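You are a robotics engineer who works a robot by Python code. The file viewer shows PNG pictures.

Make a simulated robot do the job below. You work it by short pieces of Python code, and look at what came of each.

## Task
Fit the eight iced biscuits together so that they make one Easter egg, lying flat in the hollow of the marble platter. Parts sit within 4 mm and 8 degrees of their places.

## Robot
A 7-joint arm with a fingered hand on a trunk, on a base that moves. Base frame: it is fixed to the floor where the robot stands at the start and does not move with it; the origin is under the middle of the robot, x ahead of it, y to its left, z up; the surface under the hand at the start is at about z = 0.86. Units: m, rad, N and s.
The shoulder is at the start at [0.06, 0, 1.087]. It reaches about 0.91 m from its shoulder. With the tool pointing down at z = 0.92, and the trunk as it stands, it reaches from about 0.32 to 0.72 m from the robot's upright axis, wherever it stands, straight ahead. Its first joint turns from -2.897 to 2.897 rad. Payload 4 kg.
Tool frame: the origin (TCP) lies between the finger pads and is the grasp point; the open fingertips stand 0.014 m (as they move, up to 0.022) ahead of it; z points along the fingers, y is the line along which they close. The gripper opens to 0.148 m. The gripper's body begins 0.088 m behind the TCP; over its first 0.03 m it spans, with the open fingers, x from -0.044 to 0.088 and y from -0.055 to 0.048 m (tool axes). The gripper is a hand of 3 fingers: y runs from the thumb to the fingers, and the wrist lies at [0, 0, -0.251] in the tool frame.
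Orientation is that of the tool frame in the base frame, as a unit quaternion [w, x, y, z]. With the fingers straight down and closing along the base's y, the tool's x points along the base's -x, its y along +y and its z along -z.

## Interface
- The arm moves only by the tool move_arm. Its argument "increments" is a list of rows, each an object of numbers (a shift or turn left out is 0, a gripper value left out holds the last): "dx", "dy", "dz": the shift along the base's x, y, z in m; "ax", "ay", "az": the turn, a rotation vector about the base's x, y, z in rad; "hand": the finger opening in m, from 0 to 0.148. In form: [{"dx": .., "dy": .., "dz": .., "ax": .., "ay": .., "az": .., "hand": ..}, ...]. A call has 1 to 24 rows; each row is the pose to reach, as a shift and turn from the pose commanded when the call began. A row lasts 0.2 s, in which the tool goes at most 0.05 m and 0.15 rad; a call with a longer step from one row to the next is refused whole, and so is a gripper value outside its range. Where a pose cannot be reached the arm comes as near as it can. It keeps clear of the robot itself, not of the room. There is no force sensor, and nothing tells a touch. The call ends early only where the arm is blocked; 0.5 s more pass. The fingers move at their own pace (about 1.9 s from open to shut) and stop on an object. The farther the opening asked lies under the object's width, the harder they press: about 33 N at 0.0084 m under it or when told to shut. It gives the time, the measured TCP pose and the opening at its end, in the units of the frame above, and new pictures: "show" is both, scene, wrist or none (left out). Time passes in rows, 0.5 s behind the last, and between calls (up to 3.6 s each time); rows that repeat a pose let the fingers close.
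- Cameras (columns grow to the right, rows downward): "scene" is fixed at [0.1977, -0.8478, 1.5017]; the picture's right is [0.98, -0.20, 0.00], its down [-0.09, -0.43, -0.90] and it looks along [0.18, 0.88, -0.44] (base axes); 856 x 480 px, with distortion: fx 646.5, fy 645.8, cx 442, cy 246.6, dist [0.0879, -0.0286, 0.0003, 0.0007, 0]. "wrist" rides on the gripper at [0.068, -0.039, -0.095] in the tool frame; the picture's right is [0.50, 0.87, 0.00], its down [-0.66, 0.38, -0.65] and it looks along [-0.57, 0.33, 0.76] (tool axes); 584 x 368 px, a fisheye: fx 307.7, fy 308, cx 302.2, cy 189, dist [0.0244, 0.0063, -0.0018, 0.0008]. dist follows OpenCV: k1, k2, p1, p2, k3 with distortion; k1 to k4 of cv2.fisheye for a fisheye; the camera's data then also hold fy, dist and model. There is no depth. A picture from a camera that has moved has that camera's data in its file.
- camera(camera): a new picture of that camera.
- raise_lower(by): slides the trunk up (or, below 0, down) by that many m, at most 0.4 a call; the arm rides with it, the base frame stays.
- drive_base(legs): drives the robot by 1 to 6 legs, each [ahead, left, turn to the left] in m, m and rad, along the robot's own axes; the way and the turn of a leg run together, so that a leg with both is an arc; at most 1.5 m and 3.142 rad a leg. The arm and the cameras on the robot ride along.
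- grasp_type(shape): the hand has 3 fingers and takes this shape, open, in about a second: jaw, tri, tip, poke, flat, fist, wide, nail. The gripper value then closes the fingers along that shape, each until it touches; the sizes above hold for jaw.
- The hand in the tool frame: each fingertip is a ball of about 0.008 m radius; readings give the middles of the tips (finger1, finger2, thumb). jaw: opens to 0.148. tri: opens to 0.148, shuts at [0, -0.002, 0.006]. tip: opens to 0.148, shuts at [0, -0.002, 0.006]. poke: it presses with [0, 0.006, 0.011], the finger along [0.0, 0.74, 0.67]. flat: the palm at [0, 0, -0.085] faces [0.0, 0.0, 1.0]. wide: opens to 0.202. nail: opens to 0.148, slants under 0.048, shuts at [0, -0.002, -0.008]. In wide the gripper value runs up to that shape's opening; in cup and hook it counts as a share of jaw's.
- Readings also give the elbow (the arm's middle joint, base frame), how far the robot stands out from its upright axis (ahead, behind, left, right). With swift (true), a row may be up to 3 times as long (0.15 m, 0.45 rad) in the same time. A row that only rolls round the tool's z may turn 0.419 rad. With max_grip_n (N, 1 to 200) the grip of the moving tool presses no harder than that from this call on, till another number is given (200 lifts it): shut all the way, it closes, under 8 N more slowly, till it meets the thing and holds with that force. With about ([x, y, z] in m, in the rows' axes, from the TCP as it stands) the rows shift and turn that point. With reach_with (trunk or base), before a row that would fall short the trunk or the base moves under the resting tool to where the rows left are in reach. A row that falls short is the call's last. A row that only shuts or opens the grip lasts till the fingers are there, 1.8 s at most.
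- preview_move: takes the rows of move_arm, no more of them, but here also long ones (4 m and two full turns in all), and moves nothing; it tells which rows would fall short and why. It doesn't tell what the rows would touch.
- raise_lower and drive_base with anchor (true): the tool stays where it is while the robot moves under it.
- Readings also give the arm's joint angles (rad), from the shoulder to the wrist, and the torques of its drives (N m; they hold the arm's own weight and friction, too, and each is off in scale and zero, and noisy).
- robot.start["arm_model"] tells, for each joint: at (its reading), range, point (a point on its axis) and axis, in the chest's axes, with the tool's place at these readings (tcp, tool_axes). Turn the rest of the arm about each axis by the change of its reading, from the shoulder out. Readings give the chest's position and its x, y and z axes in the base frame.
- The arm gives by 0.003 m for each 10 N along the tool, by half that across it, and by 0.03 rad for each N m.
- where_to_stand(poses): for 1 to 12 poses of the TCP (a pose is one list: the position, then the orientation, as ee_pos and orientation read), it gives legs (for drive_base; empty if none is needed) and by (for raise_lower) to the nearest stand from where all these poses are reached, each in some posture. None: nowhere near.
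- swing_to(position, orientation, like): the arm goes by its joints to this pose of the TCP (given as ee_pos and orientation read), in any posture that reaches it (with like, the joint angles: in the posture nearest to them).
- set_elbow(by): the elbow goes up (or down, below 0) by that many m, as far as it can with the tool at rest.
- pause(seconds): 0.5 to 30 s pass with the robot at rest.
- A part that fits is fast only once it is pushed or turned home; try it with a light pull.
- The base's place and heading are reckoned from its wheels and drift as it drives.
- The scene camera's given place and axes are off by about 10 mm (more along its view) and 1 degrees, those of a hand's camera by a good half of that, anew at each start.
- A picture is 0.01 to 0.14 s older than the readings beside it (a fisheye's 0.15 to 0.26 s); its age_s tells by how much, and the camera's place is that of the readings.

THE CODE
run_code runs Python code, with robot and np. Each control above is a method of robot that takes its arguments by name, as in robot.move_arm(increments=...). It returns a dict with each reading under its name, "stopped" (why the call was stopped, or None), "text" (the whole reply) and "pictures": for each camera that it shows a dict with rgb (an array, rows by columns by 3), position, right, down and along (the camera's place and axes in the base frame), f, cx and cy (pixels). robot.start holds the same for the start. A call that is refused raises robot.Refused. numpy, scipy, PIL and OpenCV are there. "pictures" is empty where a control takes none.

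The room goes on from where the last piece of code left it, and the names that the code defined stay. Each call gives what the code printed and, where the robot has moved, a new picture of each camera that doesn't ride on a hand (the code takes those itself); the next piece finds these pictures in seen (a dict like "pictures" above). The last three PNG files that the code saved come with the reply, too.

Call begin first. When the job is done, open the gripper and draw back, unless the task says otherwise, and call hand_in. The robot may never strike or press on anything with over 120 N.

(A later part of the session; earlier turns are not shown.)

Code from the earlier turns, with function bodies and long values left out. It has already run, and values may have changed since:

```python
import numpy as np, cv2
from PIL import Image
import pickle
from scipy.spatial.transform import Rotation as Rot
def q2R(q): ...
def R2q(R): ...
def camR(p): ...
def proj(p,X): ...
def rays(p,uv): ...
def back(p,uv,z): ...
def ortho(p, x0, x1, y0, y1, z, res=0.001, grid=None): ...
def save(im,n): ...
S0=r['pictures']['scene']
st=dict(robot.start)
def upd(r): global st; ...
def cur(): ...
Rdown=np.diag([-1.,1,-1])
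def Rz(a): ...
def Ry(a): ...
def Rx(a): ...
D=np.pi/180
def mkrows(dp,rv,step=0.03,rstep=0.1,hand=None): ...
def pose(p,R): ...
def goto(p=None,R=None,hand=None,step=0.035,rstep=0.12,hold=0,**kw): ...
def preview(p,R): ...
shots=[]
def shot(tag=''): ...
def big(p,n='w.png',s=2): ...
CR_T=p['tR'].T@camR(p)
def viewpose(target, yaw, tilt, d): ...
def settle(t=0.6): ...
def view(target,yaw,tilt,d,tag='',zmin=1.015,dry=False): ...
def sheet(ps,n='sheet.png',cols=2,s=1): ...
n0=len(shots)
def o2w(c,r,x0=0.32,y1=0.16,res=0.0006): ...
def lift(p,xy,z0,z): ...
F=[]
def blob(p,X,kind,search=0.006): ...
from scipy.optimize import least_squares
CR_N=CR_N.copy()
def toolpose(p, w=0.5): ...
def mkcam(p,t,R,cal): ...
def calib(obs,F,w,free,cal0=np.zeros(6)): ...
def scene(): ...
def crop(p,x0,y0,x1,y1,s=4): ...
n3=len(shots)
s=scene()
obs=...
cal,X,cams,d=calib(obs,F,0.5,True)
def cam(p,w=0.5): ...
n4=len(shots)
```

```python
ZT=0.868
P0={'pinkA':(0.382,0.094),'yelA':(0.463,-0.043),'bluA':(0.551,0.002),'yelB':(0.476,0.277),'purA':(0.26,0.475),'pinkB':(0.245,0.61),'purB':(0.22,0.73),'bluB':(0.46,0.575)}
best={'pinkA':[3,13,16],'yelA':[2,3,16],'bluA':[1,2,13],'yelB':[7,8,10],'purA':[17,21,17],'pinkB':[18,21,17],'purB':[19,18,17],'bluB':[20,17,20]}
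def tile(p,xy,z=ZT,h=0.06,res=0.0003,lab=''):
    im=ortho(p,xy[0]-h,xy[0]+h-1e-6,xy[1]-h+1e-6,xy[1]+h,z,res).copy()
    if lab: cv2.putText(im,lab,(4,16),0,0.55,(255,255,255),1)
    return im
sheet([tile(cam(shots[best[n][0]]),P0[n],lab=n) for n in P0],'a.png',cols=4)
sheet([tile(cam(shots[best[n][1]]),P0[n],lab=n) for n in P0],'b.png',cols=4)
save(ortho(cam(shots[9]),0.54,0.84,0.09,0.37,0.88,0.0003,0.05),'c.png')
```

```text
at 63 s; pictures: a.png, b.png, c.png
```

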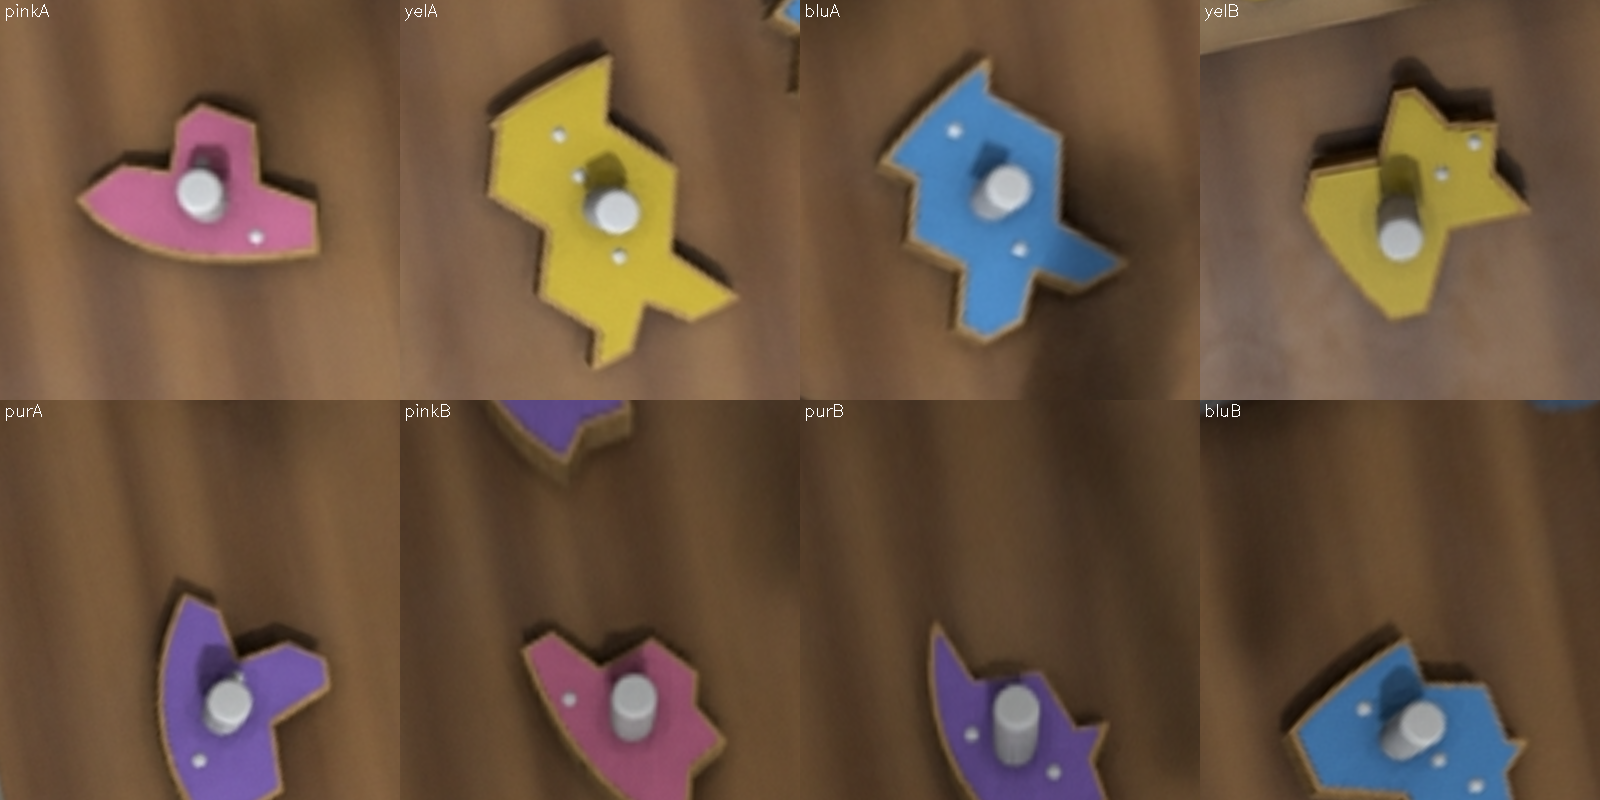

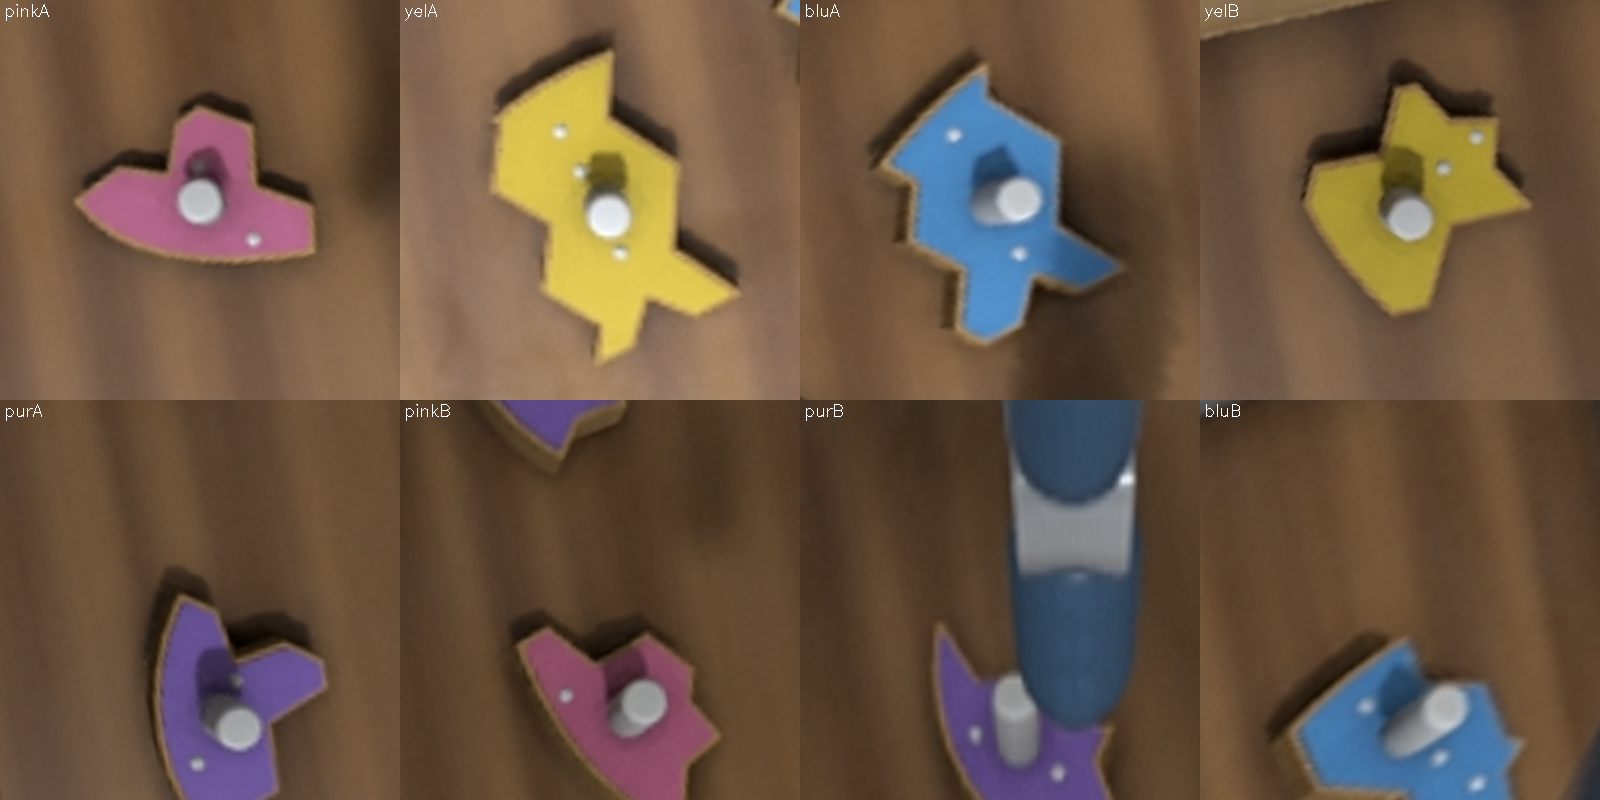

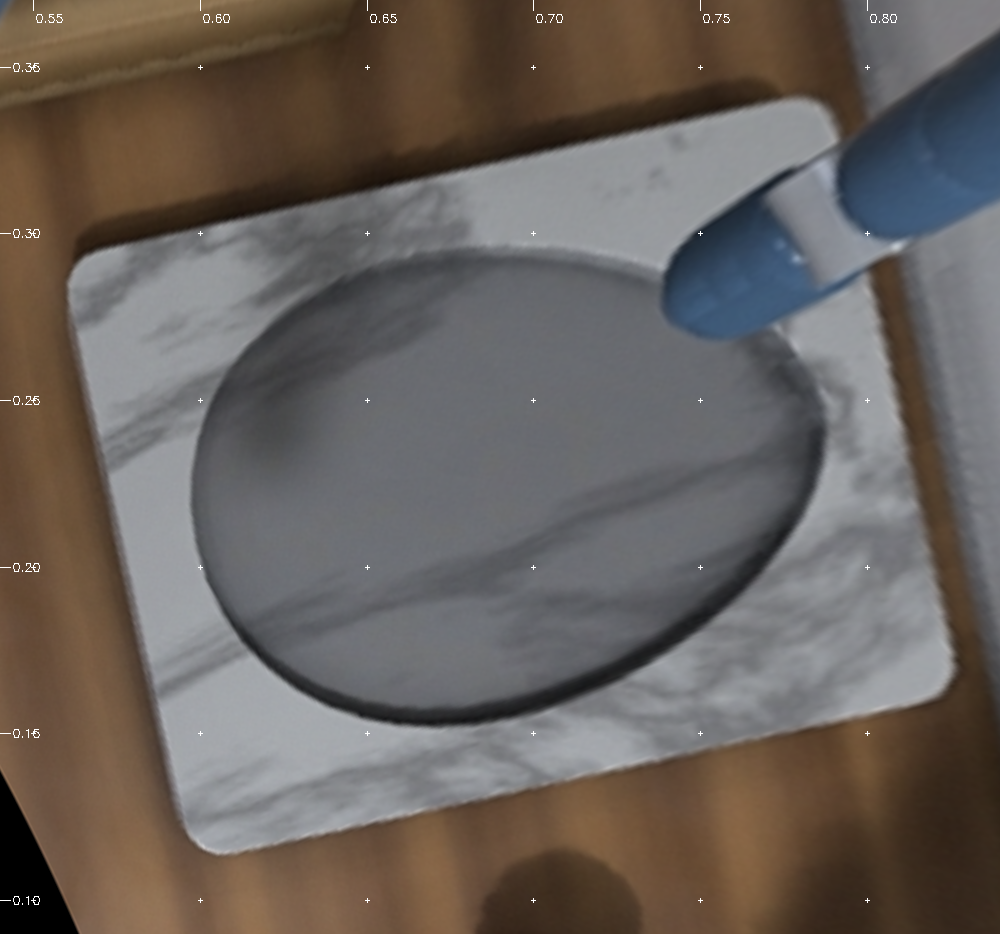

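```python
P0.update({'purA':(0.268,0.441),'pinkB':(0.255,0.574),'purB':(0.225,0.685),'bluB':(0.461,0.533)})
def chan(im,n):
    f=im.astype(np.float32)+4; R,G,B=f[...,0],f[...,1],f[...,2]; S=R+G+B
    if n.startswith('pink'): return (B-G)/S      # wood about -0.11
    if n.startswith('pur'): return (B-G)/S
    if n.startswith('blu'): return (B-R)/S
    return (2*G-R-B)/S
TH={'pink':-0.01,'pur':0.04,'blu':0.04,'yel':0.13}
def thr(n): return TH[n[:-1]]
def mask_of(im,n):
    c=cv2.GaussianBlur(chan(im,n),(0,0),1.0)
    m=(c>thr(n)).astype(np.uint8)
    k,lab,stt,ce=cv2.connectedComponentsWithStats(m)
    i=1+np.argmax(stt[1:,4]); m=(lab==i).astype(np.uint8)
    cs,_=cv2.findContours(m,cv2.RETR_EXTERNAL,cv2.CHAIN_APPROX_NONE)
    return max(cs,key=cv2.contourArea)[:,0]
ims=[];poly0={}
bi={'pinkA':13,'yelA':3,'bluA':1,'yelB':8,'purA':17,'pinkB':18,'purB':19,'bluB':20}
for n in P0:
    im=tile(cam(shots[bi[n]]),P0[n]); c=mask_of(im,n)
    ap=cv2.approxPolyDP(c[:,None],2.2,True)[:,0]
    poly0[n]=ap
    im=im.copy(); cv2.polylines(im,[ap],True,(255,255,255),1)
    for i,q in enumerate(ap): cv2.putText(im,str(i),(int(q[0])+3,int(q[1])-3),0,0.45,(0,255,0),1)
    cv2.putText(im,n,(4,16),0,0.55,(255,255,255),1); ims.append(im); print(n,ap.tolist())
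sheet(ims,'a.png',cols=4)
```

```text
pinkA [[84, 198], [86, 207], [112, 229], [140, 242], [169, 250], [217, 255], [259, 254], [301, 249], [309, 240], [305, 208], [251, 186], [245, 128], [203, 112], [192, 115], [180, 126], [172, 169], [168, 175], [119, 171]]
yelA [[196, 63], [146, 87], [108, 114], [104, 125], [99, 183], [103, 190], [153, 222], [149, 285], [155, 293], [196, 316], [203, 323], [205, 349], [213, 350], [228, 339], [244, 295], [253, 293], [290, 308], [298, 308], [321, 297], [325, 291], [270, 252], [267, 240], [272, 167], [204, 120], [202, 105], [205, 65]]
bluA [[177, 72], [125, 117], [97, 149], [94, 160], [114, 172], [119, 180], [115, 226], [117, 236], [159, 258], [166, 265], [164, 321], [170, 327], [188, 334], [219, 316], [228, 280], [234, 269], [285, 281], [310, 268], [314, 261], [305, 252], [268, 231], [257, 220], [256, 138], [194, 99], [185, 90], [184, 76]]
yelB [[213, 91], [202, 94], [199, 99], [187, 152], [178, 160], [122, 171], [117, 177], [112, 195], [114, 210], [138, 248], [173, 289], [194, 307], [214, 305], [225, 299], [243, 234], [250, 221], [309, 207], [317, 202], [316, 197], [291, 169], [291, 127], [280, 125], [285, 138], [278, 145], [272, 144], [267, 138], [271, 125], [247, 123]]
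purA [[160, 87], [145, 121], [138, 155], [137, 198], [140, 223], [151, 260], [167, 293], [185, 319], [193, 322], [196, 310], [203, 303], [249, 273], [243, 208], [265, 190], [294, 173], [297, 156], [290, 144], [264, 132], [217, 148], [209, 148], [204, 142], [190, 101], [170, 88]]
pinkB [[101, 125], [98, 137], [112, 169], [133, 206], [157, 239], [202, 281], [236, 298], [247, 298], [250, 292], [253, 249], [281, 220], [279, 211], [258, 186], [257, 153], [220, 124], [209, 127], [169, 150], [161, 149], [121, 118], [114, 118]]
purB [[122, 87], [118, 94], [120, 147], [127, 181], [137, 206], [164, 252], [189, 278], [215, 298], [225, 301], [241, 271], [277, 257], [284, 251], [271, 209], [280, 181], [277, 177], [257, 179], [220, 124], [178, 130], [153, 129], [127, 89]]
bluB [[198, 106], [153, 136], [121, 163], [97, 188], [96, 197], [120, 245], [202, 252], [231, 311], [238, 315], [265, 281], [299, 276], [307, 272], [300, 232], [312, 208], [302, 201], [280, 149], [221, 145], [214, 135], [205, 109]]
at 63 s; pictures: a.png
```

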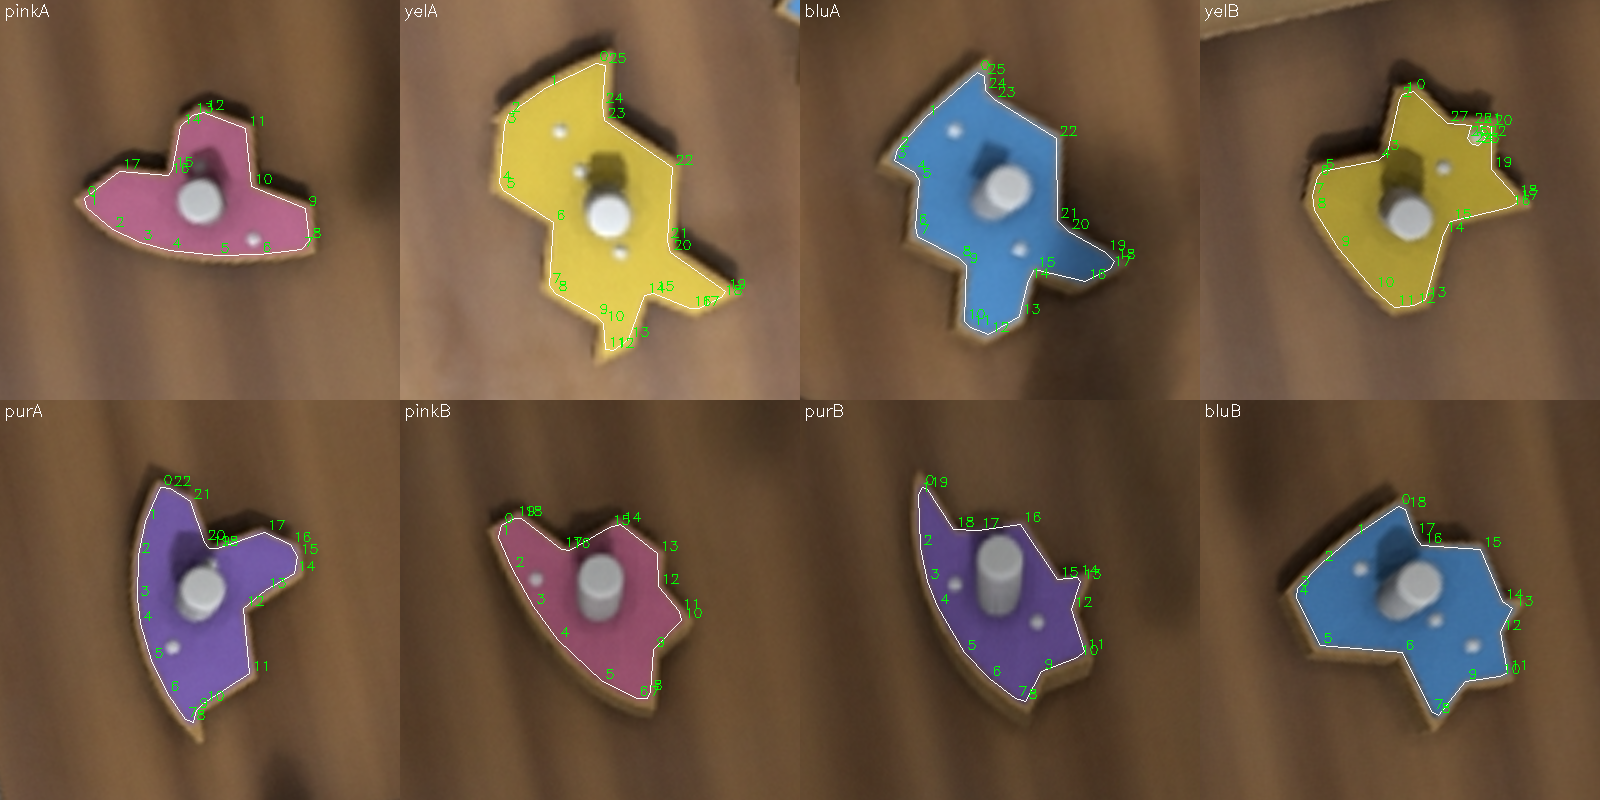

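```python
from scipy.ndimage import map_coordinates
from scipy.interpolate import CubicSpline
CN={'pinkA':([(82,201),(126,236),(186,253),(250,255),(310,247)],[(306,208),(251,186),(246,128),(200,110),(180,126),(171,175),(119,171)]),
'yelA':([(205,59),(150,84),(104,117)],[(99,187),(153,222),(148,289),(203,320),(203,355),(228,339),(245,291),(295,310),(328,293),(267,250),(272,167),(202,119)]),
'bluA':([(184,67),(132,110),(91,158)],[(119,175),(115,235),(166,262),(164,323),(188,334),(219,316),(231,268),(282,283),(317,263),(257,224),(256,138),(185,93)]),
'yelB':([(110,203),(146,258),(193,309)],[(224,301),(247,222),(321,203),(290,169),(292,126),(247,123),(214,90),(200,94),(185,159),(118,172)]),
'purA':([(161,83),(139,145),(138,210),(157,274),(194,330)],[(198,306),(249,273),(243,205),(295,173),(294,145),(264,132),(207,151),(190,101)]),
'pinkB':([(96,130),(122,187),(157,239),(200,279),(249,302)],[(253,249),(284,216),(258,186),(257,153),(218,122),(165,153),(118,115)]),
'purB':([(121,78),(120,147),(137,206),(174,263),(224,304)],[(241,271),(286,253),(271,209),(282,176),(257,179),(220,124),(154,132)]),
'bluB':([(204,102),(145,143),(94,191)],[(120,245),(202,252),(235,319),(265,281),(308,274),(300,232),(314,205),(302,201),(280,149),(219,145)])}
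KN0={'pinkA':(200,202),'yelA':(204,205),'bluA':(192,200),'yelB':(204,203),'purA':(198,200),'pinkB':(199,201),'purB':(198,196),'bluB':(196,201)}
def t2w(n,q): q=np.array(q,float); return np.stack([P0[n][0]-0.06+q[...,0]*0.0003,P0[n][1]+0.06-q[...,1]*0.0003],-1)
M={}
for n in CN:
    V=t2w(n,CN[n][0]+CN[n][1]); k=t2w(n,KN0[n])
    M[n]=dict(V=V-k,na=len(CN[n][0]),pose=np.array([k[0],k[1],0.]))
def R2(a): return np.array([[np.cos(a),-np.sin(a)],[np.sin(a),np.cos(a)]])
def tf(ps,V): return V@R2(ps[2]).T+ps[:2]
def arcfun(V,na):
    s=np.linspace(0,1,na); return CubicSpline(s,V[:na])
def sample_idx(V,na,ds=0.001,margin=0.0018):
    idx=[]; L=np.linalg.norm(np.diff(V[:na],axis=0),axis=1).sum()
    for u in np.arange(margin,L-margin+1e-9,ds): idx.append((-1,u/L))
    for i in range(na-1,len(V)):
        L=np.linalg.norm(V[(i+1)%len(V)]-V[i]); m=min(margin,0.4*L)
        k=max(2,int((L-2*m)/ds)+1)
        for u in np.linspace(m,L-m,k): idx.append((i,u/L))
    return np.array(idx)
def sample(V,na,idx):
    i=idx[:,0].astype(int); u=idx[:,1]; a=V[i]; b=V[(i+1)%len(V)]
    P=a+(b-a)*u[:,None]; Tn=b-a; f=arcfun(V,na); m=i<0
    P[m]=f(u[m]); Tn[m]=f(u[m],1)
    Tn=Tn/np.linalg.norm(Tn,axis=1)[:,None]
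    return P,np.stack([Tn[:,1],-Tn[:,0]],1)   # outward for CCW
def dense(V,na,k=30): return np.vstack([arcfun(V,na)(np.linspace(0,1,k)),V[na:]])
def area(P): return 0.5*np.sum(P[:,0]*np.roll(P[:,1],-1)-P[:,1]*np.roll(P[:,0],-1))
print({n:round(area(dense(M[n]['V'],M[n]['na']))*1e6) for n in M})
# finger mask for the open hand: pixels that stay bluish/grey - drawn by hand
FM_OPEN=np.zeros((368,584),np.uint8)
cv2.fillPoly(FM_OPEN,[np.array([(100,60),(135,75),(136,105),(112,160),(108,230),(155,368),(38,368),(22,230),(22,180),(55,115),(60,85)]),np.array([(283,272),(328,272),(332,368),(282,368)]),np.array([(478,70),(520,60),(555,100),(584,165),(584,368),(468,368),(508,225),(500,150),(478,110)])],1)
KR=0.0065; KH=0.015
def prof(c,Pw,Nw,offs):
    X=Pw[:,None,:]+Nw[:,None,:]*offs[None,:,None]
    uv=proj(c,X)
    rgb=np.stack([map_coordinates(c['rgb'][...,k].astype(np.float32),[uv[...,1],uv[...,0]],order=3,mode='nearest') for k in range(3)],-1)
    return rgb,uv
def visible(c,Pw,knobs,fm,uv):
    ok=((uv[...,0]>3)&(uv[...,0]<580)&(uv[...,1]>3)&(uv[...,1]<364)).all(1)
    if fm is not None:
        ok&=~(fm[np.clip(uv[...,1].round().astype(int),0,367),np.clip(uv[...,0].round().astype(int),0,583)]>0).any(1)
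    d=c['position']-Pw; d=d/d[:,2:3]
    for kb in knobs:
        for h in np.linspace(0,KH+0.001,6):
            q=Pw+d*(kb[2]+h-Pw[:,2:3])
            ok&=np.linalg.norm(q[:,:2]-kb[:2],axis=1)>KR+0.003
    return ok
def icing_edges(c,n,Pw,Nw,knobs,fm=FM_OPEN,rng=0.0022):
    offs=np.arange(-rng,rng+1e-9,0.0001)
    rgb,uv=prof(c,Pw,Nw,offs); ok=visible(c,Pw,knobs,fm,uv)
    g=chan(rgb,n); out=np.full(len(Pw),np.nan)
    gi={'pink':(0.03,-0.07),'pur':(0.09,-0.03),'blu':(0.12,-0.05),'yel':(0.15,0.11)}[n[:-1]]
    for i in np.where(ok)[0]:
        y=g[i]; d=-np.gradient(y); j=np.argmax(np.convolve(d,np.ones(7),'same'))
        hi=y[max(0,j-14):j+1].max(); lo=y[j:j+15].min()
        if hi<gi[0] or lo>gi[1] or j<3 or j>len(y)-4: continue
        mid=(hi+lo)/2
        cr=np.where((y[:-1]>=mid)&(y[1:]<mid))[0]
        if len(cr)==0: continue
        k=cr[np.argmin(abs(cr-j))]; out[i]=offs[k]+0.0001*(y[k]-mid)/(y[k]-y[k+1])
    return out
def v3(P,z): return np.c_[P,np.full(len(P),z)]
def fitmodel(n,ks,iters=3):
    m=M[n]; V=m['V'].copy(); na=m['na']; ps={k:m['pose'].copy() for k in ks}
    for it in range(iters):
        idx=sample_idx(V,na); P,N=sample(V,na,idx); E={}
        for k in ks:
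            Pw=v3(tf(ps[k],P),ZT); Nw=v3(N@R2(ps[k][2]).T,0)
            e=icing_edges(cam(shots[k]),n,Pw,Nw,[np.r_[ps[k][:2],ZT]],rng=0.003 if it==0 else 0.002)
            ok=~np.isnan(e); E[k]=(ok,(Pw+Nw*np.nan_to_num(e)[:,None])[ok,:2])
        V0=V.copy()
        def f(x):
            Vx=x[:V.size].reshape(-1,2); P,N=sample(Vx,na,idx); r=[]
            for i,k in enumerate(ks):
                q=x[V.size+3*i:V.size+3*i+3]; ok,W=E[k]
                r.append((((W-q[:2])@R2(q[2])-P[ok])*N[ok]).sum(1)/0.00015)
                r.append((q-m['pose'])/np.array([0.0007,0.0007,0.003]))
            r.append(((Vx-V0)/0.001).ravel()); return np.concatenate(r)
        s=least_squares(f,np.concatenate([V.ravel()]+[ps[k] for k in ks]),loss='soft_l1',x_scale=0.001)
        V=s.x[:V.size].reshape(-1,2); ps={k:s.x[V.size+3*i:V.size+3*i+3] for i,k in enumerate(ks)}
    m['V']=V; m['ps']=ps
    print(n,'rms mm',(np.sqrt(np.mean(s.fun**2))*0.15).round(3),[(k,int(E[k][0].sum()),((ps[k]-m['pose'])*[1000,1000,57.3]).round(1).tolist()) for k in ks])
VW={'pinkA':[2,3,4,5,13,16,12],'yelA':[1,2,3,4,16],'bluA':[1,2,5,6,13],'yelB':[7,8,9,10,11,14],'purA':[17,21],'pinkB':[18,21],'purB':[19],'bluB':[20]}
for n in M: fitmodel(n,VW[n])
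def drawpoly(im,P,xy,h=0.06,res=0.0003,col=(255,255,255),th=1):
    q=np.stack([(P[:,0]-(xy[0]-h))/res,((xy[1]+h)-P[:,1])/res],1)
    cv2.polylines(im,[(q*16).round().astype(np.int32)],True,col,th,cv2.LINE_AA,4)
ims=[]
for n in M:
    k=bi[n]; im=tile(cam(shots[k]),P0[n],lab=n); drawpoly(im,tf(M[n]['ps'][k],dense(M[n]['V'],M[n]['na'])),P0[n]); ims.append(im)
sheet(ims,'a.png',cols=4)
```

```text
{'pinkA': 1651, 'yelA': 2795, 'bluA': 2516, 'yelB': 2032, 'purA': 1870, 'pinkB': 1664, 'purB': 1758, 'bluB': 2224}
pinkA rms mm 0.13 [(2, 82, [0.1, -1.1, 0.0]), (3, 73, [0.4, 0.5, -0.1]), (4, 106, [0.5, 1.0, 0.1]), (5, 48, [0.2, 0.7, 0.0]), (13, 89, [-0.5, -0.1, -0.1]), (16, 111, [0.0, 0.3, 0.3]), (12, 66, [-0.8, -0.5, -0.2])]
yelA rms mm 0.184 [(1, 211, [-0.2, -0.4, -0.0]), (2, 210, [-0.1, -1.4, 0.1]), (3, 133, [0.4, 0.0, 0.1]), (4, 65, [-0.2, 0.5, -0.1]), (16, 197, [-0.2, 0.1, -0.1])]
bluA rms mm 0.154 [(1, 119, [0.3, 0.2, -0.1]), (2, 120, [-0.0, -0.9, 0.0]), (5, 133, [-0.2, 1.6, 0.0]), (6, 159, [0.2, -0.3, 0.3]), (13, 145, [-0.4, -0.4, -0.2])]
yelB rms mm 0.181 [(7, 55, [-0.3, -1.1, -0.2]), (8, 162, [0.2, 0.3, 0.0]), (9, 122, [-0.4, 0.4, 0.2]), (10, 148, [0.0, -0.5, -0.1]), (11, 44, [0.2, 0.3, 0.0]), (14, 106, [0.1, -0.0, 0.0])]
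purA rms mm 0.149 [(17, 147, [0.2, 0.2, -0.3]), (21, 128, [-0.6, -0.7, 0.3])]
pinkB rms mm 0.077 [(18, 100, [0.4, -0.2, -0.1]), (21, 89, [-0.8, 1.0, 0.1])]
purB rms mm 0.072 [(19, 131, [-0.0, 0.1, 0.0])]
bluB rms mm 0.094 [(20, 132, [0.1, -0.0, -0.0])]
at 63 s; pictures: a.png
```

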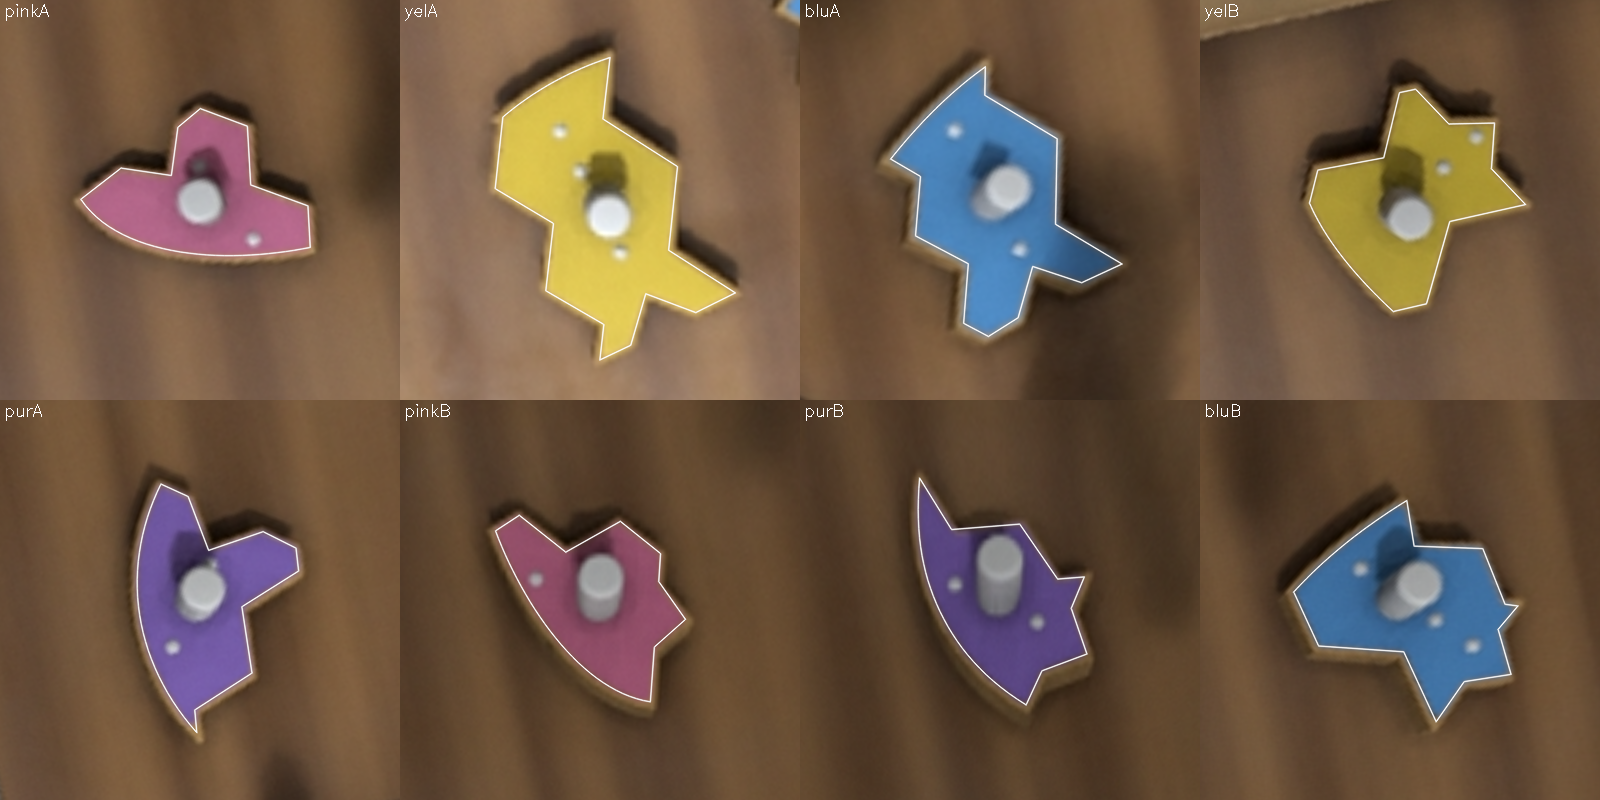

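```python
ep=np.array([(191,495),(205,415),(245,345),(320,285),(400,255),(490,245),(580,255),(660,279),(790,345),(825,420),(810,500),(760,575),(690,640),(600,688),(520,715),(440,727),(350,715),(280,680),(230,625),(202,565)],float)
ew=np.c_[0.54+ep[:,0]*0.0003,0.37-ep[:,1]*0.0003]
def egg(e,t): return np.stack([e[0]*np.cos(t),e[1]*np.sin(t)*(1-e[2]*np.cos(t))],-1)
TT=np.linspace(0,2*np.pi,721)[:-1]
def sdist(P,poly):
    # signed distance to CCW polygon, + outside
    A=poly; B=np.roll(poly,-1,0); d=B-A
    w=P[:,None,:]-A[None]; u=np.clip((w*d).sum(2)/((d*d).sum(1)+1e-18),0,1)
    dist=np.linalg.norm(w-u[...,None]*d,axis=2).min(1)
    c=((A[None,:,1]>P[:,None,1])!=(B[None,:,1]>P[:,None,1]))&(P[:,None,0]<A[None,:,0]+(P[:,None,1]-A[None,:,1])*d[None,:,0]/(d[None,:,1]+1e-18))
    return np.where(c.sum(1)%2==1,-dist,dist)
s=least_squares(lambda x: sdist(ew,tf(x[:3],egg(x[3:],TT)))*1000,[0.692,0.226,0.2,0.095,0.07,0.1],x_scale=[.001,.001,.01,.001,.001,.01])
print(s.x.round(4),s.fun.round(1)); EGG=s.x[3:].copy(); PL=s.x[:3].copy()
EP=egg(EGG,TT[::4]); print('area',area(EP)*1e6,'sum',sum(area(dense(M[n]['V'],M[n]['na'])) for n in M)*1e6)
cands={}
for n in M:
    V=M[n]['V']; na=M[n]['na']; A=arcfun(V,na)(np.linspace(0,1,12)); out=[]
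    E=egg(EGG,TT); Tn=np.roll(E,-1,0)-np.roll(E,1,0); Tn/=np.linalg.norm(Tn,axis=1)[:,None]; Ein=E-0.0035*np.c_[Tn[:,1],-Tn[:,0]]
    ch=np.linalg.norm(A[-1]-A[0])
    for i in range(0,720,4):
        j=i+np.argmin(abs(np.linalg.norm(Ein[(i+np.arange(250))%720]-Ein[i],axis=1)-ch)); j%=720
        a=np.arctan2(*(Ein[j]-Ein[i])[::-1])-np.arctan2(*(A[-1]-A[0])[::-1])
        t=Ein[i]-R2(a)@A[0]; ps=np.r_[t,a]
        e=sdist(tf(ps,A),Ein[::3]); out.append((e.std(),i/2,j/2,ps))
    cands[n]=out
    er=np.array([o[0] for o in out]); loc=[i for i in range(len(er)) if er[i]<=er[i-1] and er[i]<=er[(i+1)%len(er)]]
    print(n,round(ch*1000),[(round(er[i]*1000,2),out[i][1],out[i][2]) for i in sorted(loc,key=lambda i:er[i])[:5]])
```

```text
[0.6931 0.2269 0.1934 0.0963 0.0701 0.1887] [-0.1 -0.3 -0.2 -0.   0.4  0.5 -0.2 -1.2  1.2 -0.3 -0.6  0.1  1.  -0.1
 -0.6 -0.3 -0.   0.5  0.2 -0. ]
area 21218.088554727918 sum 16890.345482030843
pinkA 70 [(np.float64(0.1), 358.0, np.float64(59.5)), (np.float64(0.64), 210.0, np.float64(260.0)), (np.float64(0.65), 204.0, np.float64(255.0)), (np.float64(0.74), 198.0, np.float64(250.0)), (np.float64(0.81), 194.0, np.float64(246.5))]
yelA 37 [(np.float64(0.03), 98.0, np.float64(122.0)), (np.float64(0.03), 240.0, np.float64(264.0)), (np.float64(0.04), 94.0, np.float64(117.5)), (np.float64(0.07), 308.0, np.float64(336.0)), (np.float64(0.08), 26.0, np.float64(53.5))]
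bluA 40 [(np.float64(0.02), 40.0, np.float64(66.0)), (np.float64(0.02), 44.0, np.float64(69.5)), (np.float64(0.02), 262.0, np.float64(286.0)), (np.float64(0.05), 52.0, np.float64(76.5)), (np.float64(0.05), 288.0, np.float64(313.0))]
yelB 41 [(np.float64(0.04), 24.0, np.float64(55.0)), (np.float64(0.06), 244.0, np.float64(270.0)), (np.float64(0.07), 240.0, np.float64(266.5)), (np.float64(0.14), 90.0, np.float64(116.0)), (np.float64(0.15), 86.0, np.float64(111.5))]
purA 75 [(np.float64(0.03), 184.0, np.float64(241.5)), (np.float64(0.03), 128.0, np.float64(186.0)), (np.float64(0.06), 120.0, np.float64(177.5)), (np.float64(0.09), 178.0, np.float64(236.0)), (np.float64(1.13), 356.0, np.float64(62.5))]
pinkB 69 [(np.float64(0.17), 298.0, np.float64(355.0)), (np.float64(0.45), 96.0, np.float64(144.5)), (np.float64(0.83), 164.0, np.float64(217.0)), (np.float64(0.87), 160.0, np.float64(212.5)), (np.float64(0.89), 144.0, np.float64(197.0))]
purB 75 [(np.float64(0.05), 112.0, np.float64(168.5)), (np.float64(0.11), 164.0, np.float64(222.0)), (np.float64(0.2), 184.0, np.float64(241.5)), (np.float64(0.2), 126.0, np.float64(184.0)), (np.float64(0.23), 190.0, np.float64(247.0))]
bluB 44 [(np.float64(0.02), 284.0, np.float64(311.5)), (np.float64(0.03), 62.0, np.float64(88.5)), (np.float64(0.03), 278.0, np.float64(305.0)), (np.float64(0.03), 54.0, np.float64(81.0)), (np.float64(0.04), 288.0, np.float64(316.0))]
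at 63 s; pictures: none, as the robot has not moved
```

```python
def near(n,t): return min(cands[n],key=lambda o:abs(o[1]-t))[3].copy()
G={'pinkA':near('pinkA',0),'bluB':near('bluB',62),'yelB':near('yelB',90),'purB':near('purB',118),'purA':near('purA',180),'yelA':near('yelA',242),'bluA':near('bluA',270),'pinkB':near('pinkB',298)}
names=list(G)
def solve(G,iters=3,verbose=True):
    SP={n:sample(M[n]['V'],M[n]['na'],sample_idx(M[n]['V'],M[n]['na'],0.003,0.004)) for n in names}
    IDX={n:sample_idx(M[n]['V'],M[n]['na'],0.003,0.004) for n in names}
    DP={n:dense(M[n]['V'],M[n]['na'],10) for n in names}
    EP=egg(EGG,TT[::4])
    x=np.concatenate([G[n] for n in names]+[[0.003,0.0035]])
    for it in range(iters):
        g={n:x[3*i:3*i+3] for i,n in enumerate(names)}; pairs=[]
        for n in names:
            P=tf(g[n],SP[n][0]); inner=np.where(IDX[n][:,0]>=0)[0]
            Q=P[inner]+0.002*SP[n][1][inner]@R2(g[n][2]).T
            ds=np.array([sdist(Q,tf(g[m],DP[m])) if m!=n else np.full(len(inner),9) for m in names])
            for j,m in enumerate(names):
                sel=inner[(ds.argmin(0)==j)&(ds.min(0)<0.006)]
                if len(sel): pairs.append((n,m,sel))
        def f(x):
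            g={n:x[3*i:3*i+3] for i,n in enumerate(names)}; r=[]
            for n,m,sel in pairs: r.append(sdist(tf(g[n],SP[n][0][sel]),tf(g[m],DP[m]))-x[-2])
            for n in names: r.append((-sdist(tf(g[n],SP[n][0][IDX[n][:,0]<0]),EP)-x[-1])*0.5)
            return np.concatenate(r)*1000
        s=least_squares(f,x,loss='soft_l1',f_scale=0.3,x_scale=np.r_[[.001,.001,.02]*8,.001,.001],max_nfev=30); x=s.x
        if verbose: print('rms',np.sqrt((s.fun**2).mean()).round(3),'gap',(x[-2:]*1000).round(2))
    return {n:x[3*i:3*i+3] for i,n in enumerate(names)}
G=solve(G)
COL={'pink':(230,110,160),'pur':(140,90,200),'blu':(80,150,220),'yel':(230,200,50)}
def drawlayout(G,fn='a.png'):
    im=np.full((800,1100,3),90,np.uint8); f=lambda P:(np.c_[550+P[:,0]/0.0002,400-P[:,1]/0.0002]*16).astype(np.int32)
    cv2.polylines(im,[f(egg(EGG,TT))],True,(255,255,255),1,cv2.LINE_AA,4)
    for n in G:
        cv2.fillPoly(im,[f(tf(G[n],dense(M[n]['V'],M[n]['na'])))],COL[n[:-1]],cv2.LINE_AA,4)
        c=f(G[n][None,:2])[0]//16; cv2.circle(im,(int(c[0]),int(c[1])),32,(255,255,255),-1); cv2.putText(im,n,(int(c[0])-22,int(c[1])+5),0,0.5,(0,0,0),1)
    save(im,fn)
drawlayout(G)
for n in G: print(n,G[n][:2].round(4),round(G[n][2]/D,1),'world',tf(PL,G[n][None,:2])[0].round(3),'turn',round(((G[n][2]+PL[2])/D+180)%360-180,1))
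```

```text
rms 1.784 gap [3.27 2.04]
rms 0.927 gap [2.79 2.7 ]
rms 1.017 gap [2.36 3.6 ]
pinkA [0.0649 0.0213] 143.2 world [0.753 0.26 ] turn 154.3
bluB [0.0186 0.0381] 305.0 world [0.704 0.268] turn -43.9
yelB [-0.0233  0.0429] -119.0 world [0.662 0.264] turn -107.9
purB [-0.0698  0.0224] -58.6 world [0.62  0.236] turn -47.5
purA [-0.0663 -0.0272] 28.4 world [0.633 0.187] turn 39.5
yelA [-0.0244 -0.0268] 146.4 world [0.674 0.196] turn 157.5
bluA [ 0.0205 -0.0292] 151.4 world [0.719 0.202] turn 162.5
pinkB [ 0.0634 -0.02  ] 93.3 world [0.759 0.219] turn 104.4
at 63 s; pictures: a.png
```

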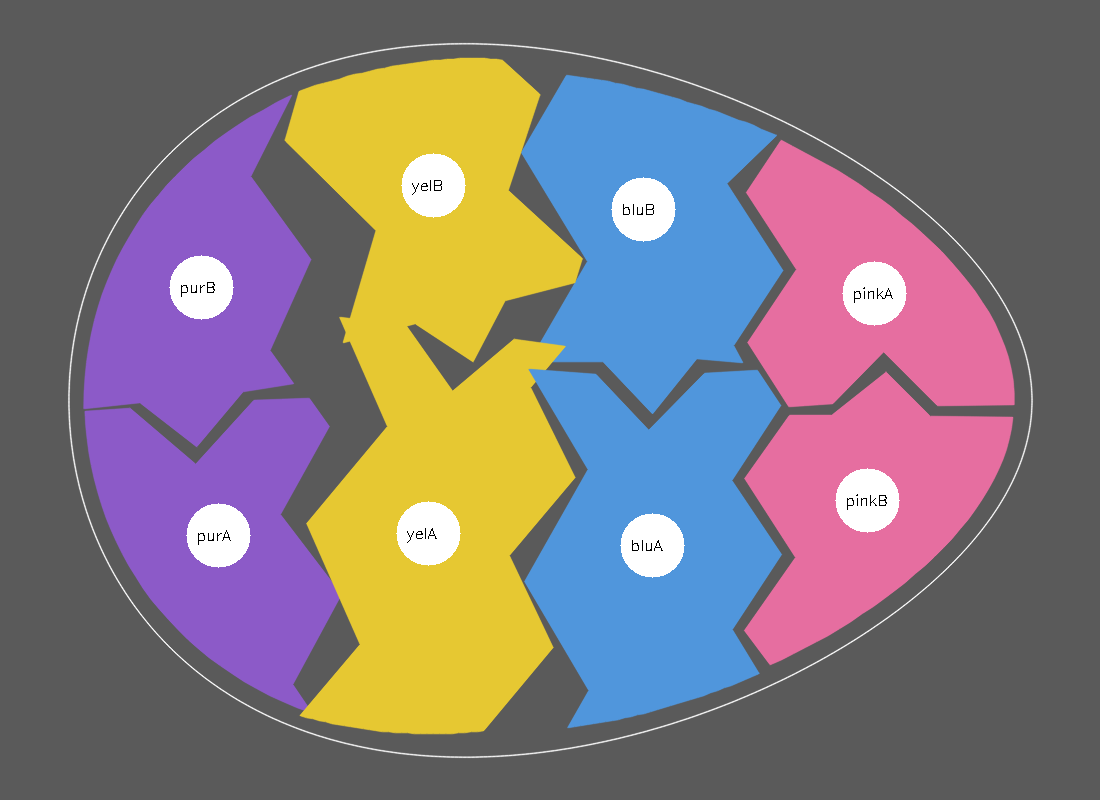

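```python
G['yelA']=near('yelA',92); G['yelB']=near('yelB',242)
G=solve(G)
drawlayout(G)
for n in G: print(n,G[n][:2].round(4),round(G[n][2]/D,1),'world',tf(PL,G[n][None,:2])[0].round(3),'turn',round(((G[n][2]+PL[2])/D+180)%360-180,1))
```

```text
rms 0.176 gap [3.86 3.49]
rms 0.176 gap [3.86 3.49]
rms 0.176 gap [3.86 3.49]
pinkA [0.0644 0.0219] 143.1 world [0.752 0.261] turn 154.2
bluB [0.0164 0.0392] 304.3 world [0.702 0.268] turn -44.6
yelB [-0.0257 -0.0425] 46.5 world [0.676 0.18 ] turn 57.6
purB [-0.0673  0.0269] -65.0 world [0.622 0.24 ] turn -53.9
purA [-0.0679 -0.0246] 24.8 world [0.631 0.19 ] turn 35.9
yelA [-0.0234  0.0279] -26.4 world [0.665 0.25 ] turn -15.3
bluA [ 0.0179 -0.03  ] 151.3 world [0.716 0.201] turn 162.4
pinkB [ 0.0627 -0.0209] 93.1 world [0.759 0.218] turn 104.2
at 63 s; pictures: a.png
```

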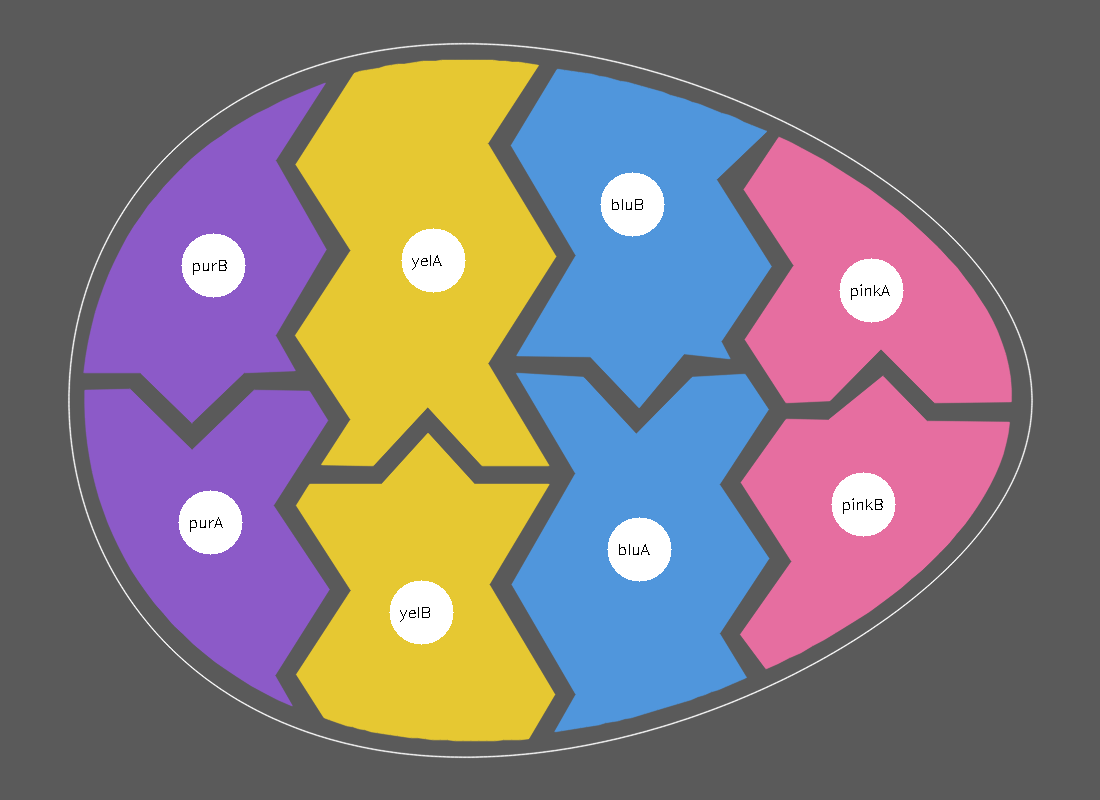

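```python
pickle.dump((M,G,EGG,PL,cal,CR_N),open('model.pkl','wb'))
CMD=[None]
def resync():
    ps=[];Rs=[]
    settle(1.0); p,R=cur(); CMD[0]=(p,R)
def send(rows,**kw):
    r=upd(robot.move_arm(increments=rows,**kw))
    l=rows[-1]; p,R=CMD[0]
    if r.get('stopped') or 'out of reach' in r['text'] or 'short' in r['text']:
        print('!! ',[x for x in r['text'].split('\n') if 'reach' in x or 'short' in x or 'block' in x]); resync(); r['bad']=True
    else:
        CMD[0]=(p+np.array([l.get('dx',0),l.get('dy',0),l.get('dz',0)]),Rot.from_rotvec([l.get('ax',0),l.get('ay',0),l.get('az',0)]).as_matrix()@R)
    return r
def goto(p=None,R=None,hand=None,step=0.035,rstep=0.12,hold=0,**kw):
    pp=CMD[0][0] if p is None else np.array(p,float); RR=CMD[0][1] if R is None else R
    for it in range(8):
        p0,R0=CMD[0]
        dp=pp-p0; rv=Rot.from_matrix(RR@R0.T).as_rotvec()
        rows=mkrows(dp,rv,step,rstep,hand)
        last=len(rows)+hold<=24
        rows=rows+[rows[-1]]*hold if last else rows[:min(20,len(rows))]
        r=send(rows,**kw)
        if r.get('bad'): raise RuntimeError('move fell short')
        if last: break
    return r
resync()
goto([0.22,0.50,1.08],Rz(-20*D)@Rdown)
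print(preview([0.2,0.52,1.08],Rz(-140*D)@Rdown))
goto([0.2,0.52,1.08],Rz(-140*D)@Rdown); settle()
big(shot('robot')); print(st['text'])
```

```text
every row is in reach
fingertips at the last pose, as now bent (base frame): [[0.28, 0.533, 1.072], [0.171, 0.442, 1.072], [0.147, 0.582, 1.073]]
t: 70.0
ee_pos: [0.2003, 0.5208, 1.079]
orientation: [0.0, 0.94, 0.341, -0.001]
grip_width: 0.1479
shape: jaw
fingertips: [[0.0709, 0.0413, 0.0063], [-0.0712, 0.0405, 0.0059], [-0.0003, -0.0824, 0.0054]]
joint angles: [-1.92, 0.89, -1.148, 1.318, 0.799, 1.424, 1.691]
joint torques: [0.85, -13.71, -6.78, -2.78, 0.03, -0.07, 0.08]
elbow: [0.0006, 0.265, 1.355]
trunk travel left (down, up): [-0.588, 0.002]
robot x, y, heading: [-0.002, -0.0026, 0.003]
stands out: [0.291, 0.285, 0.623, 0.261]
chest position: [0.0002, -0.0004, 1.1534]
chest axes: [[1.0, 0.0, 0.0], [0.0, 1.0, -0.0002], [0.0, 0.0002, 1.0]]
at 70 s; pictures: scene, w.png
```

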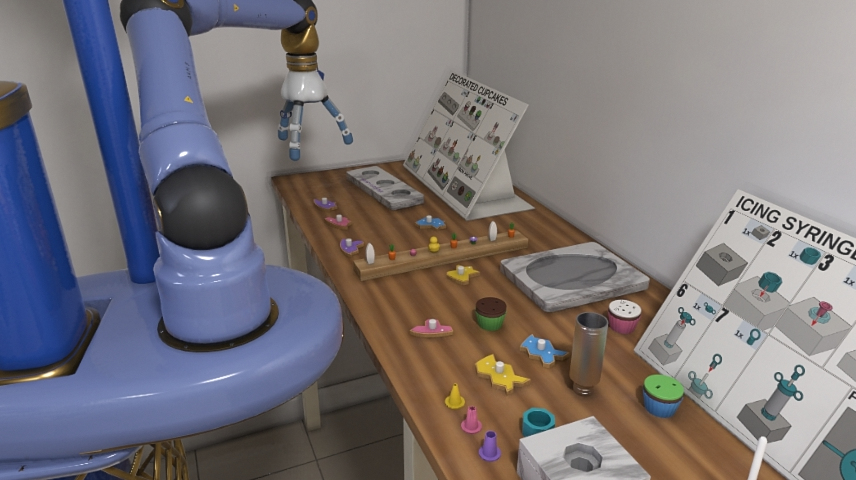

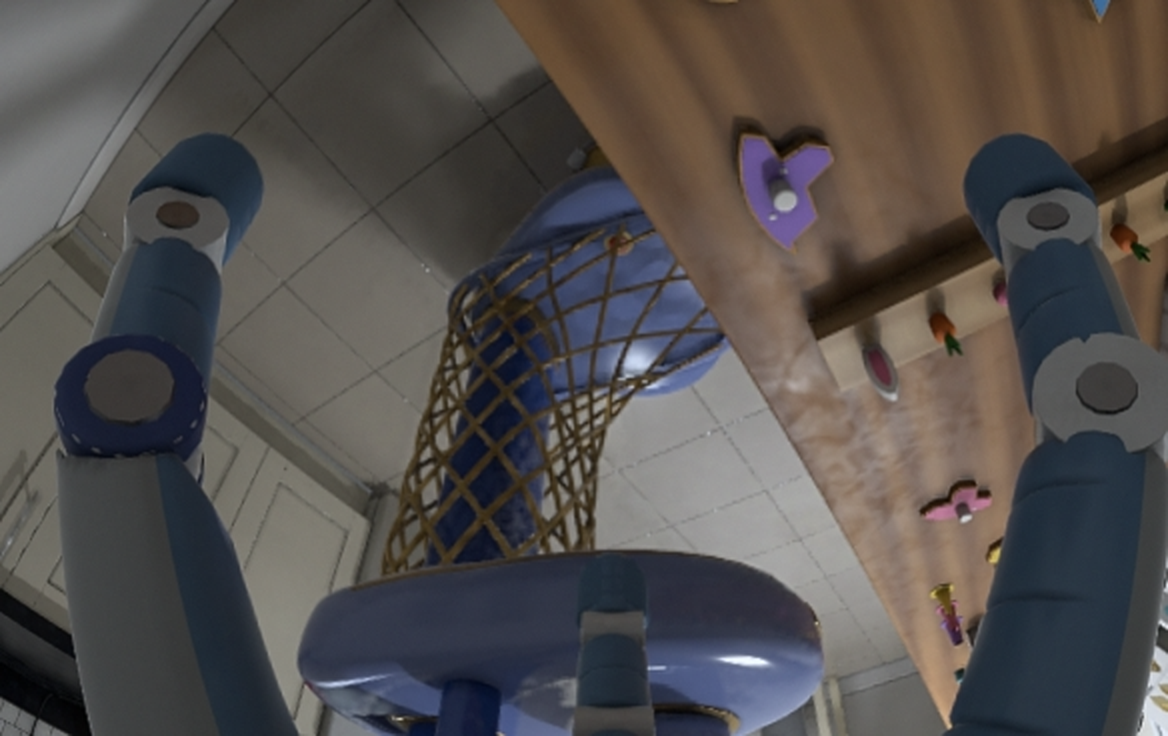

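```python
c=cam(shots[-1])
for uv in [(620,551),(720,560),(500,560),(400,575)]:
    d=rays(c,np.array(uv)/2)[0]
    print(uv,[(c['position']+d*(y-c['position'][1])/d[1]).round(3).tolist() for y in (0.19,0.16,0.13)])
s=scene()
for uv in [(215,432),(270,412),(150,443)]:
    d=rays(s,np.array(uv))[0]
    print(uv,[(s['position']+d*(y-s['position'][1])/d[1]).round(3).tolist() for y in (-0.19,-0.16,-0.13)])
save(crop(s,0,250,420,480,3),'s.png')
```

```text
(620, 551) [[0.089, 0.19, 0.891], [0.078, 0.16, 0.871], [0.068, 0.13, 0.85]]
(720, 560) [[0.169, 0.19, 0.918], [0.164, 0.16, 0.9], [0.16, 0.13, 0.882]]
(500, 560) [[-0.023, 0.19, 0.878], [-0.042, 0.16, 0.856], [-0.06, 0.13, 0.835]]
(400, 575) [[-0.133, 0.19, 0.877], [-0.16, 0.16, 0.855], [-0.187, 0.13, 0.833]]
(215, 432) [[0.055, -0.19, 0.953], [0.049, -0.16, 0.928], [0.042, -0.13, 0.903]]
(270, 412) [[0.121, -0.19, 0.971], [0.117, -0.16, 0.947], [0.114, -0.13, 0.923]]
(150, 443) [[-0.017, -0.19, 0.951], [-0.027, -0.16, 0.926], [-0.037, -0.13, 0.901]]
at 70 s; pictures: s.png
```

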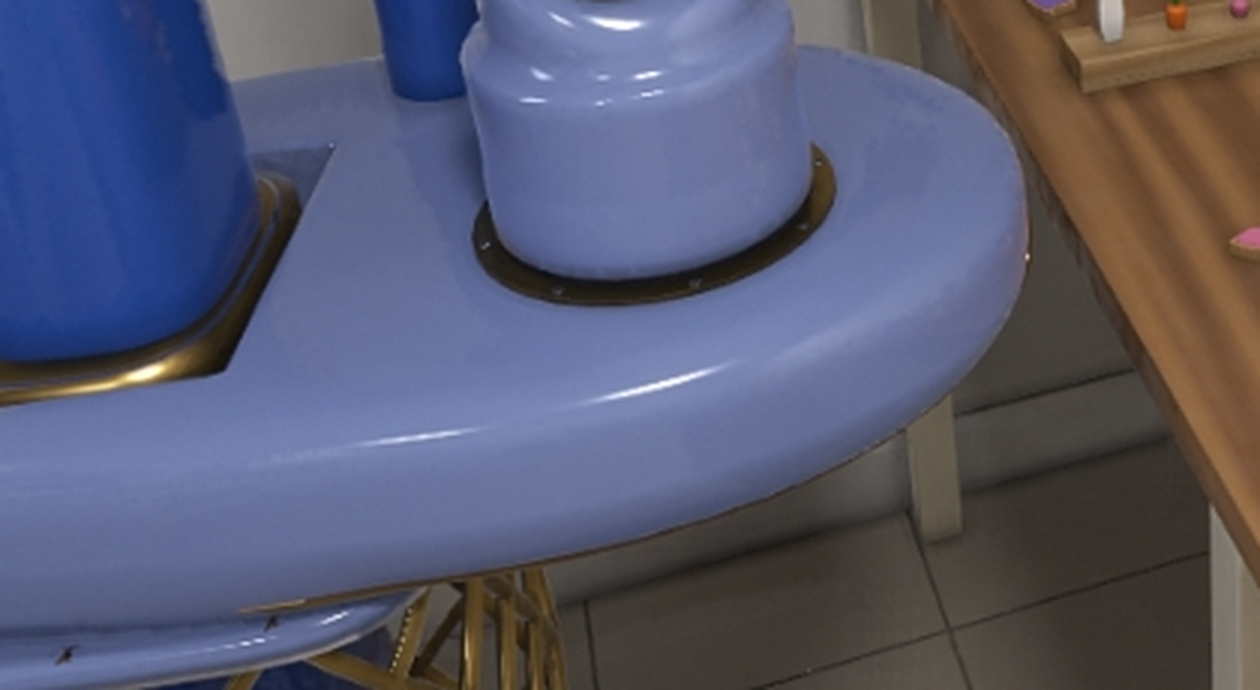

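```python
R=Rz(-115*D)@Rdown; R=Rot.from_rotvec(R@CR_T[:,0]*(-28*D)).as_matrix()@R
print(preview([0.03,0.47,1.05],R))
goto([0.03,0.47,1.05],R)
print(preview([0.03,0.47,0.84],R))
goto([0.03,0.47,0.84],R); settle()
p=shot('under'); big(p); print(cam(p)['position'],cam(p)['along'])
goto([0.03,0.47,1.05],R)
c=cam(p)
# elevation view on the plane y=0.05
xs=np.arange(-0.35,0.45,0.001); zs=np.arange(1.05,0.55,-0.001); Xg,Zg=np.meshgrid(xs,zs)
uv=proj(c,np.stack([Xg,np.full_like(Xg,0.05),Zg],-1)).astype(np.float32)
im=cv2.remap(c['rgb'],uv[...,0],uv[...,1],cv2.INTER_CUBIC).copy()
for z in [0.86,0.9,0.95]: cv2.line(im,(0,int((1.05-z)/0.001)),(800,int((1.05-z)/0.001)),(255,255,255),1); cv2.putText(im,str(z),(0,int((1.05-z)/0.001)-2),0,0.4,(255,255,255))
save(im,'a.png')
```

```text
every row is in reach
fingertips at the last pose, as now bent (base frame): [[0.098, 0.508, 1.026], [0.037, 0.393, 1.084], [-0.043, 0.495, 1.026]]
every row is in reach
fingertips at the last pose, as now bent (base frame): [[0.097, 0.513, 0.812], [0.036, 0.398, 0.869], [-0.045, 0.5, 0.812]]
[0.0204742  0.57601879 0.87902191] [ 0.07090093 -0.93201354 -0.35542063]
at 76 s; pictures: scene, w.png, a.png
```

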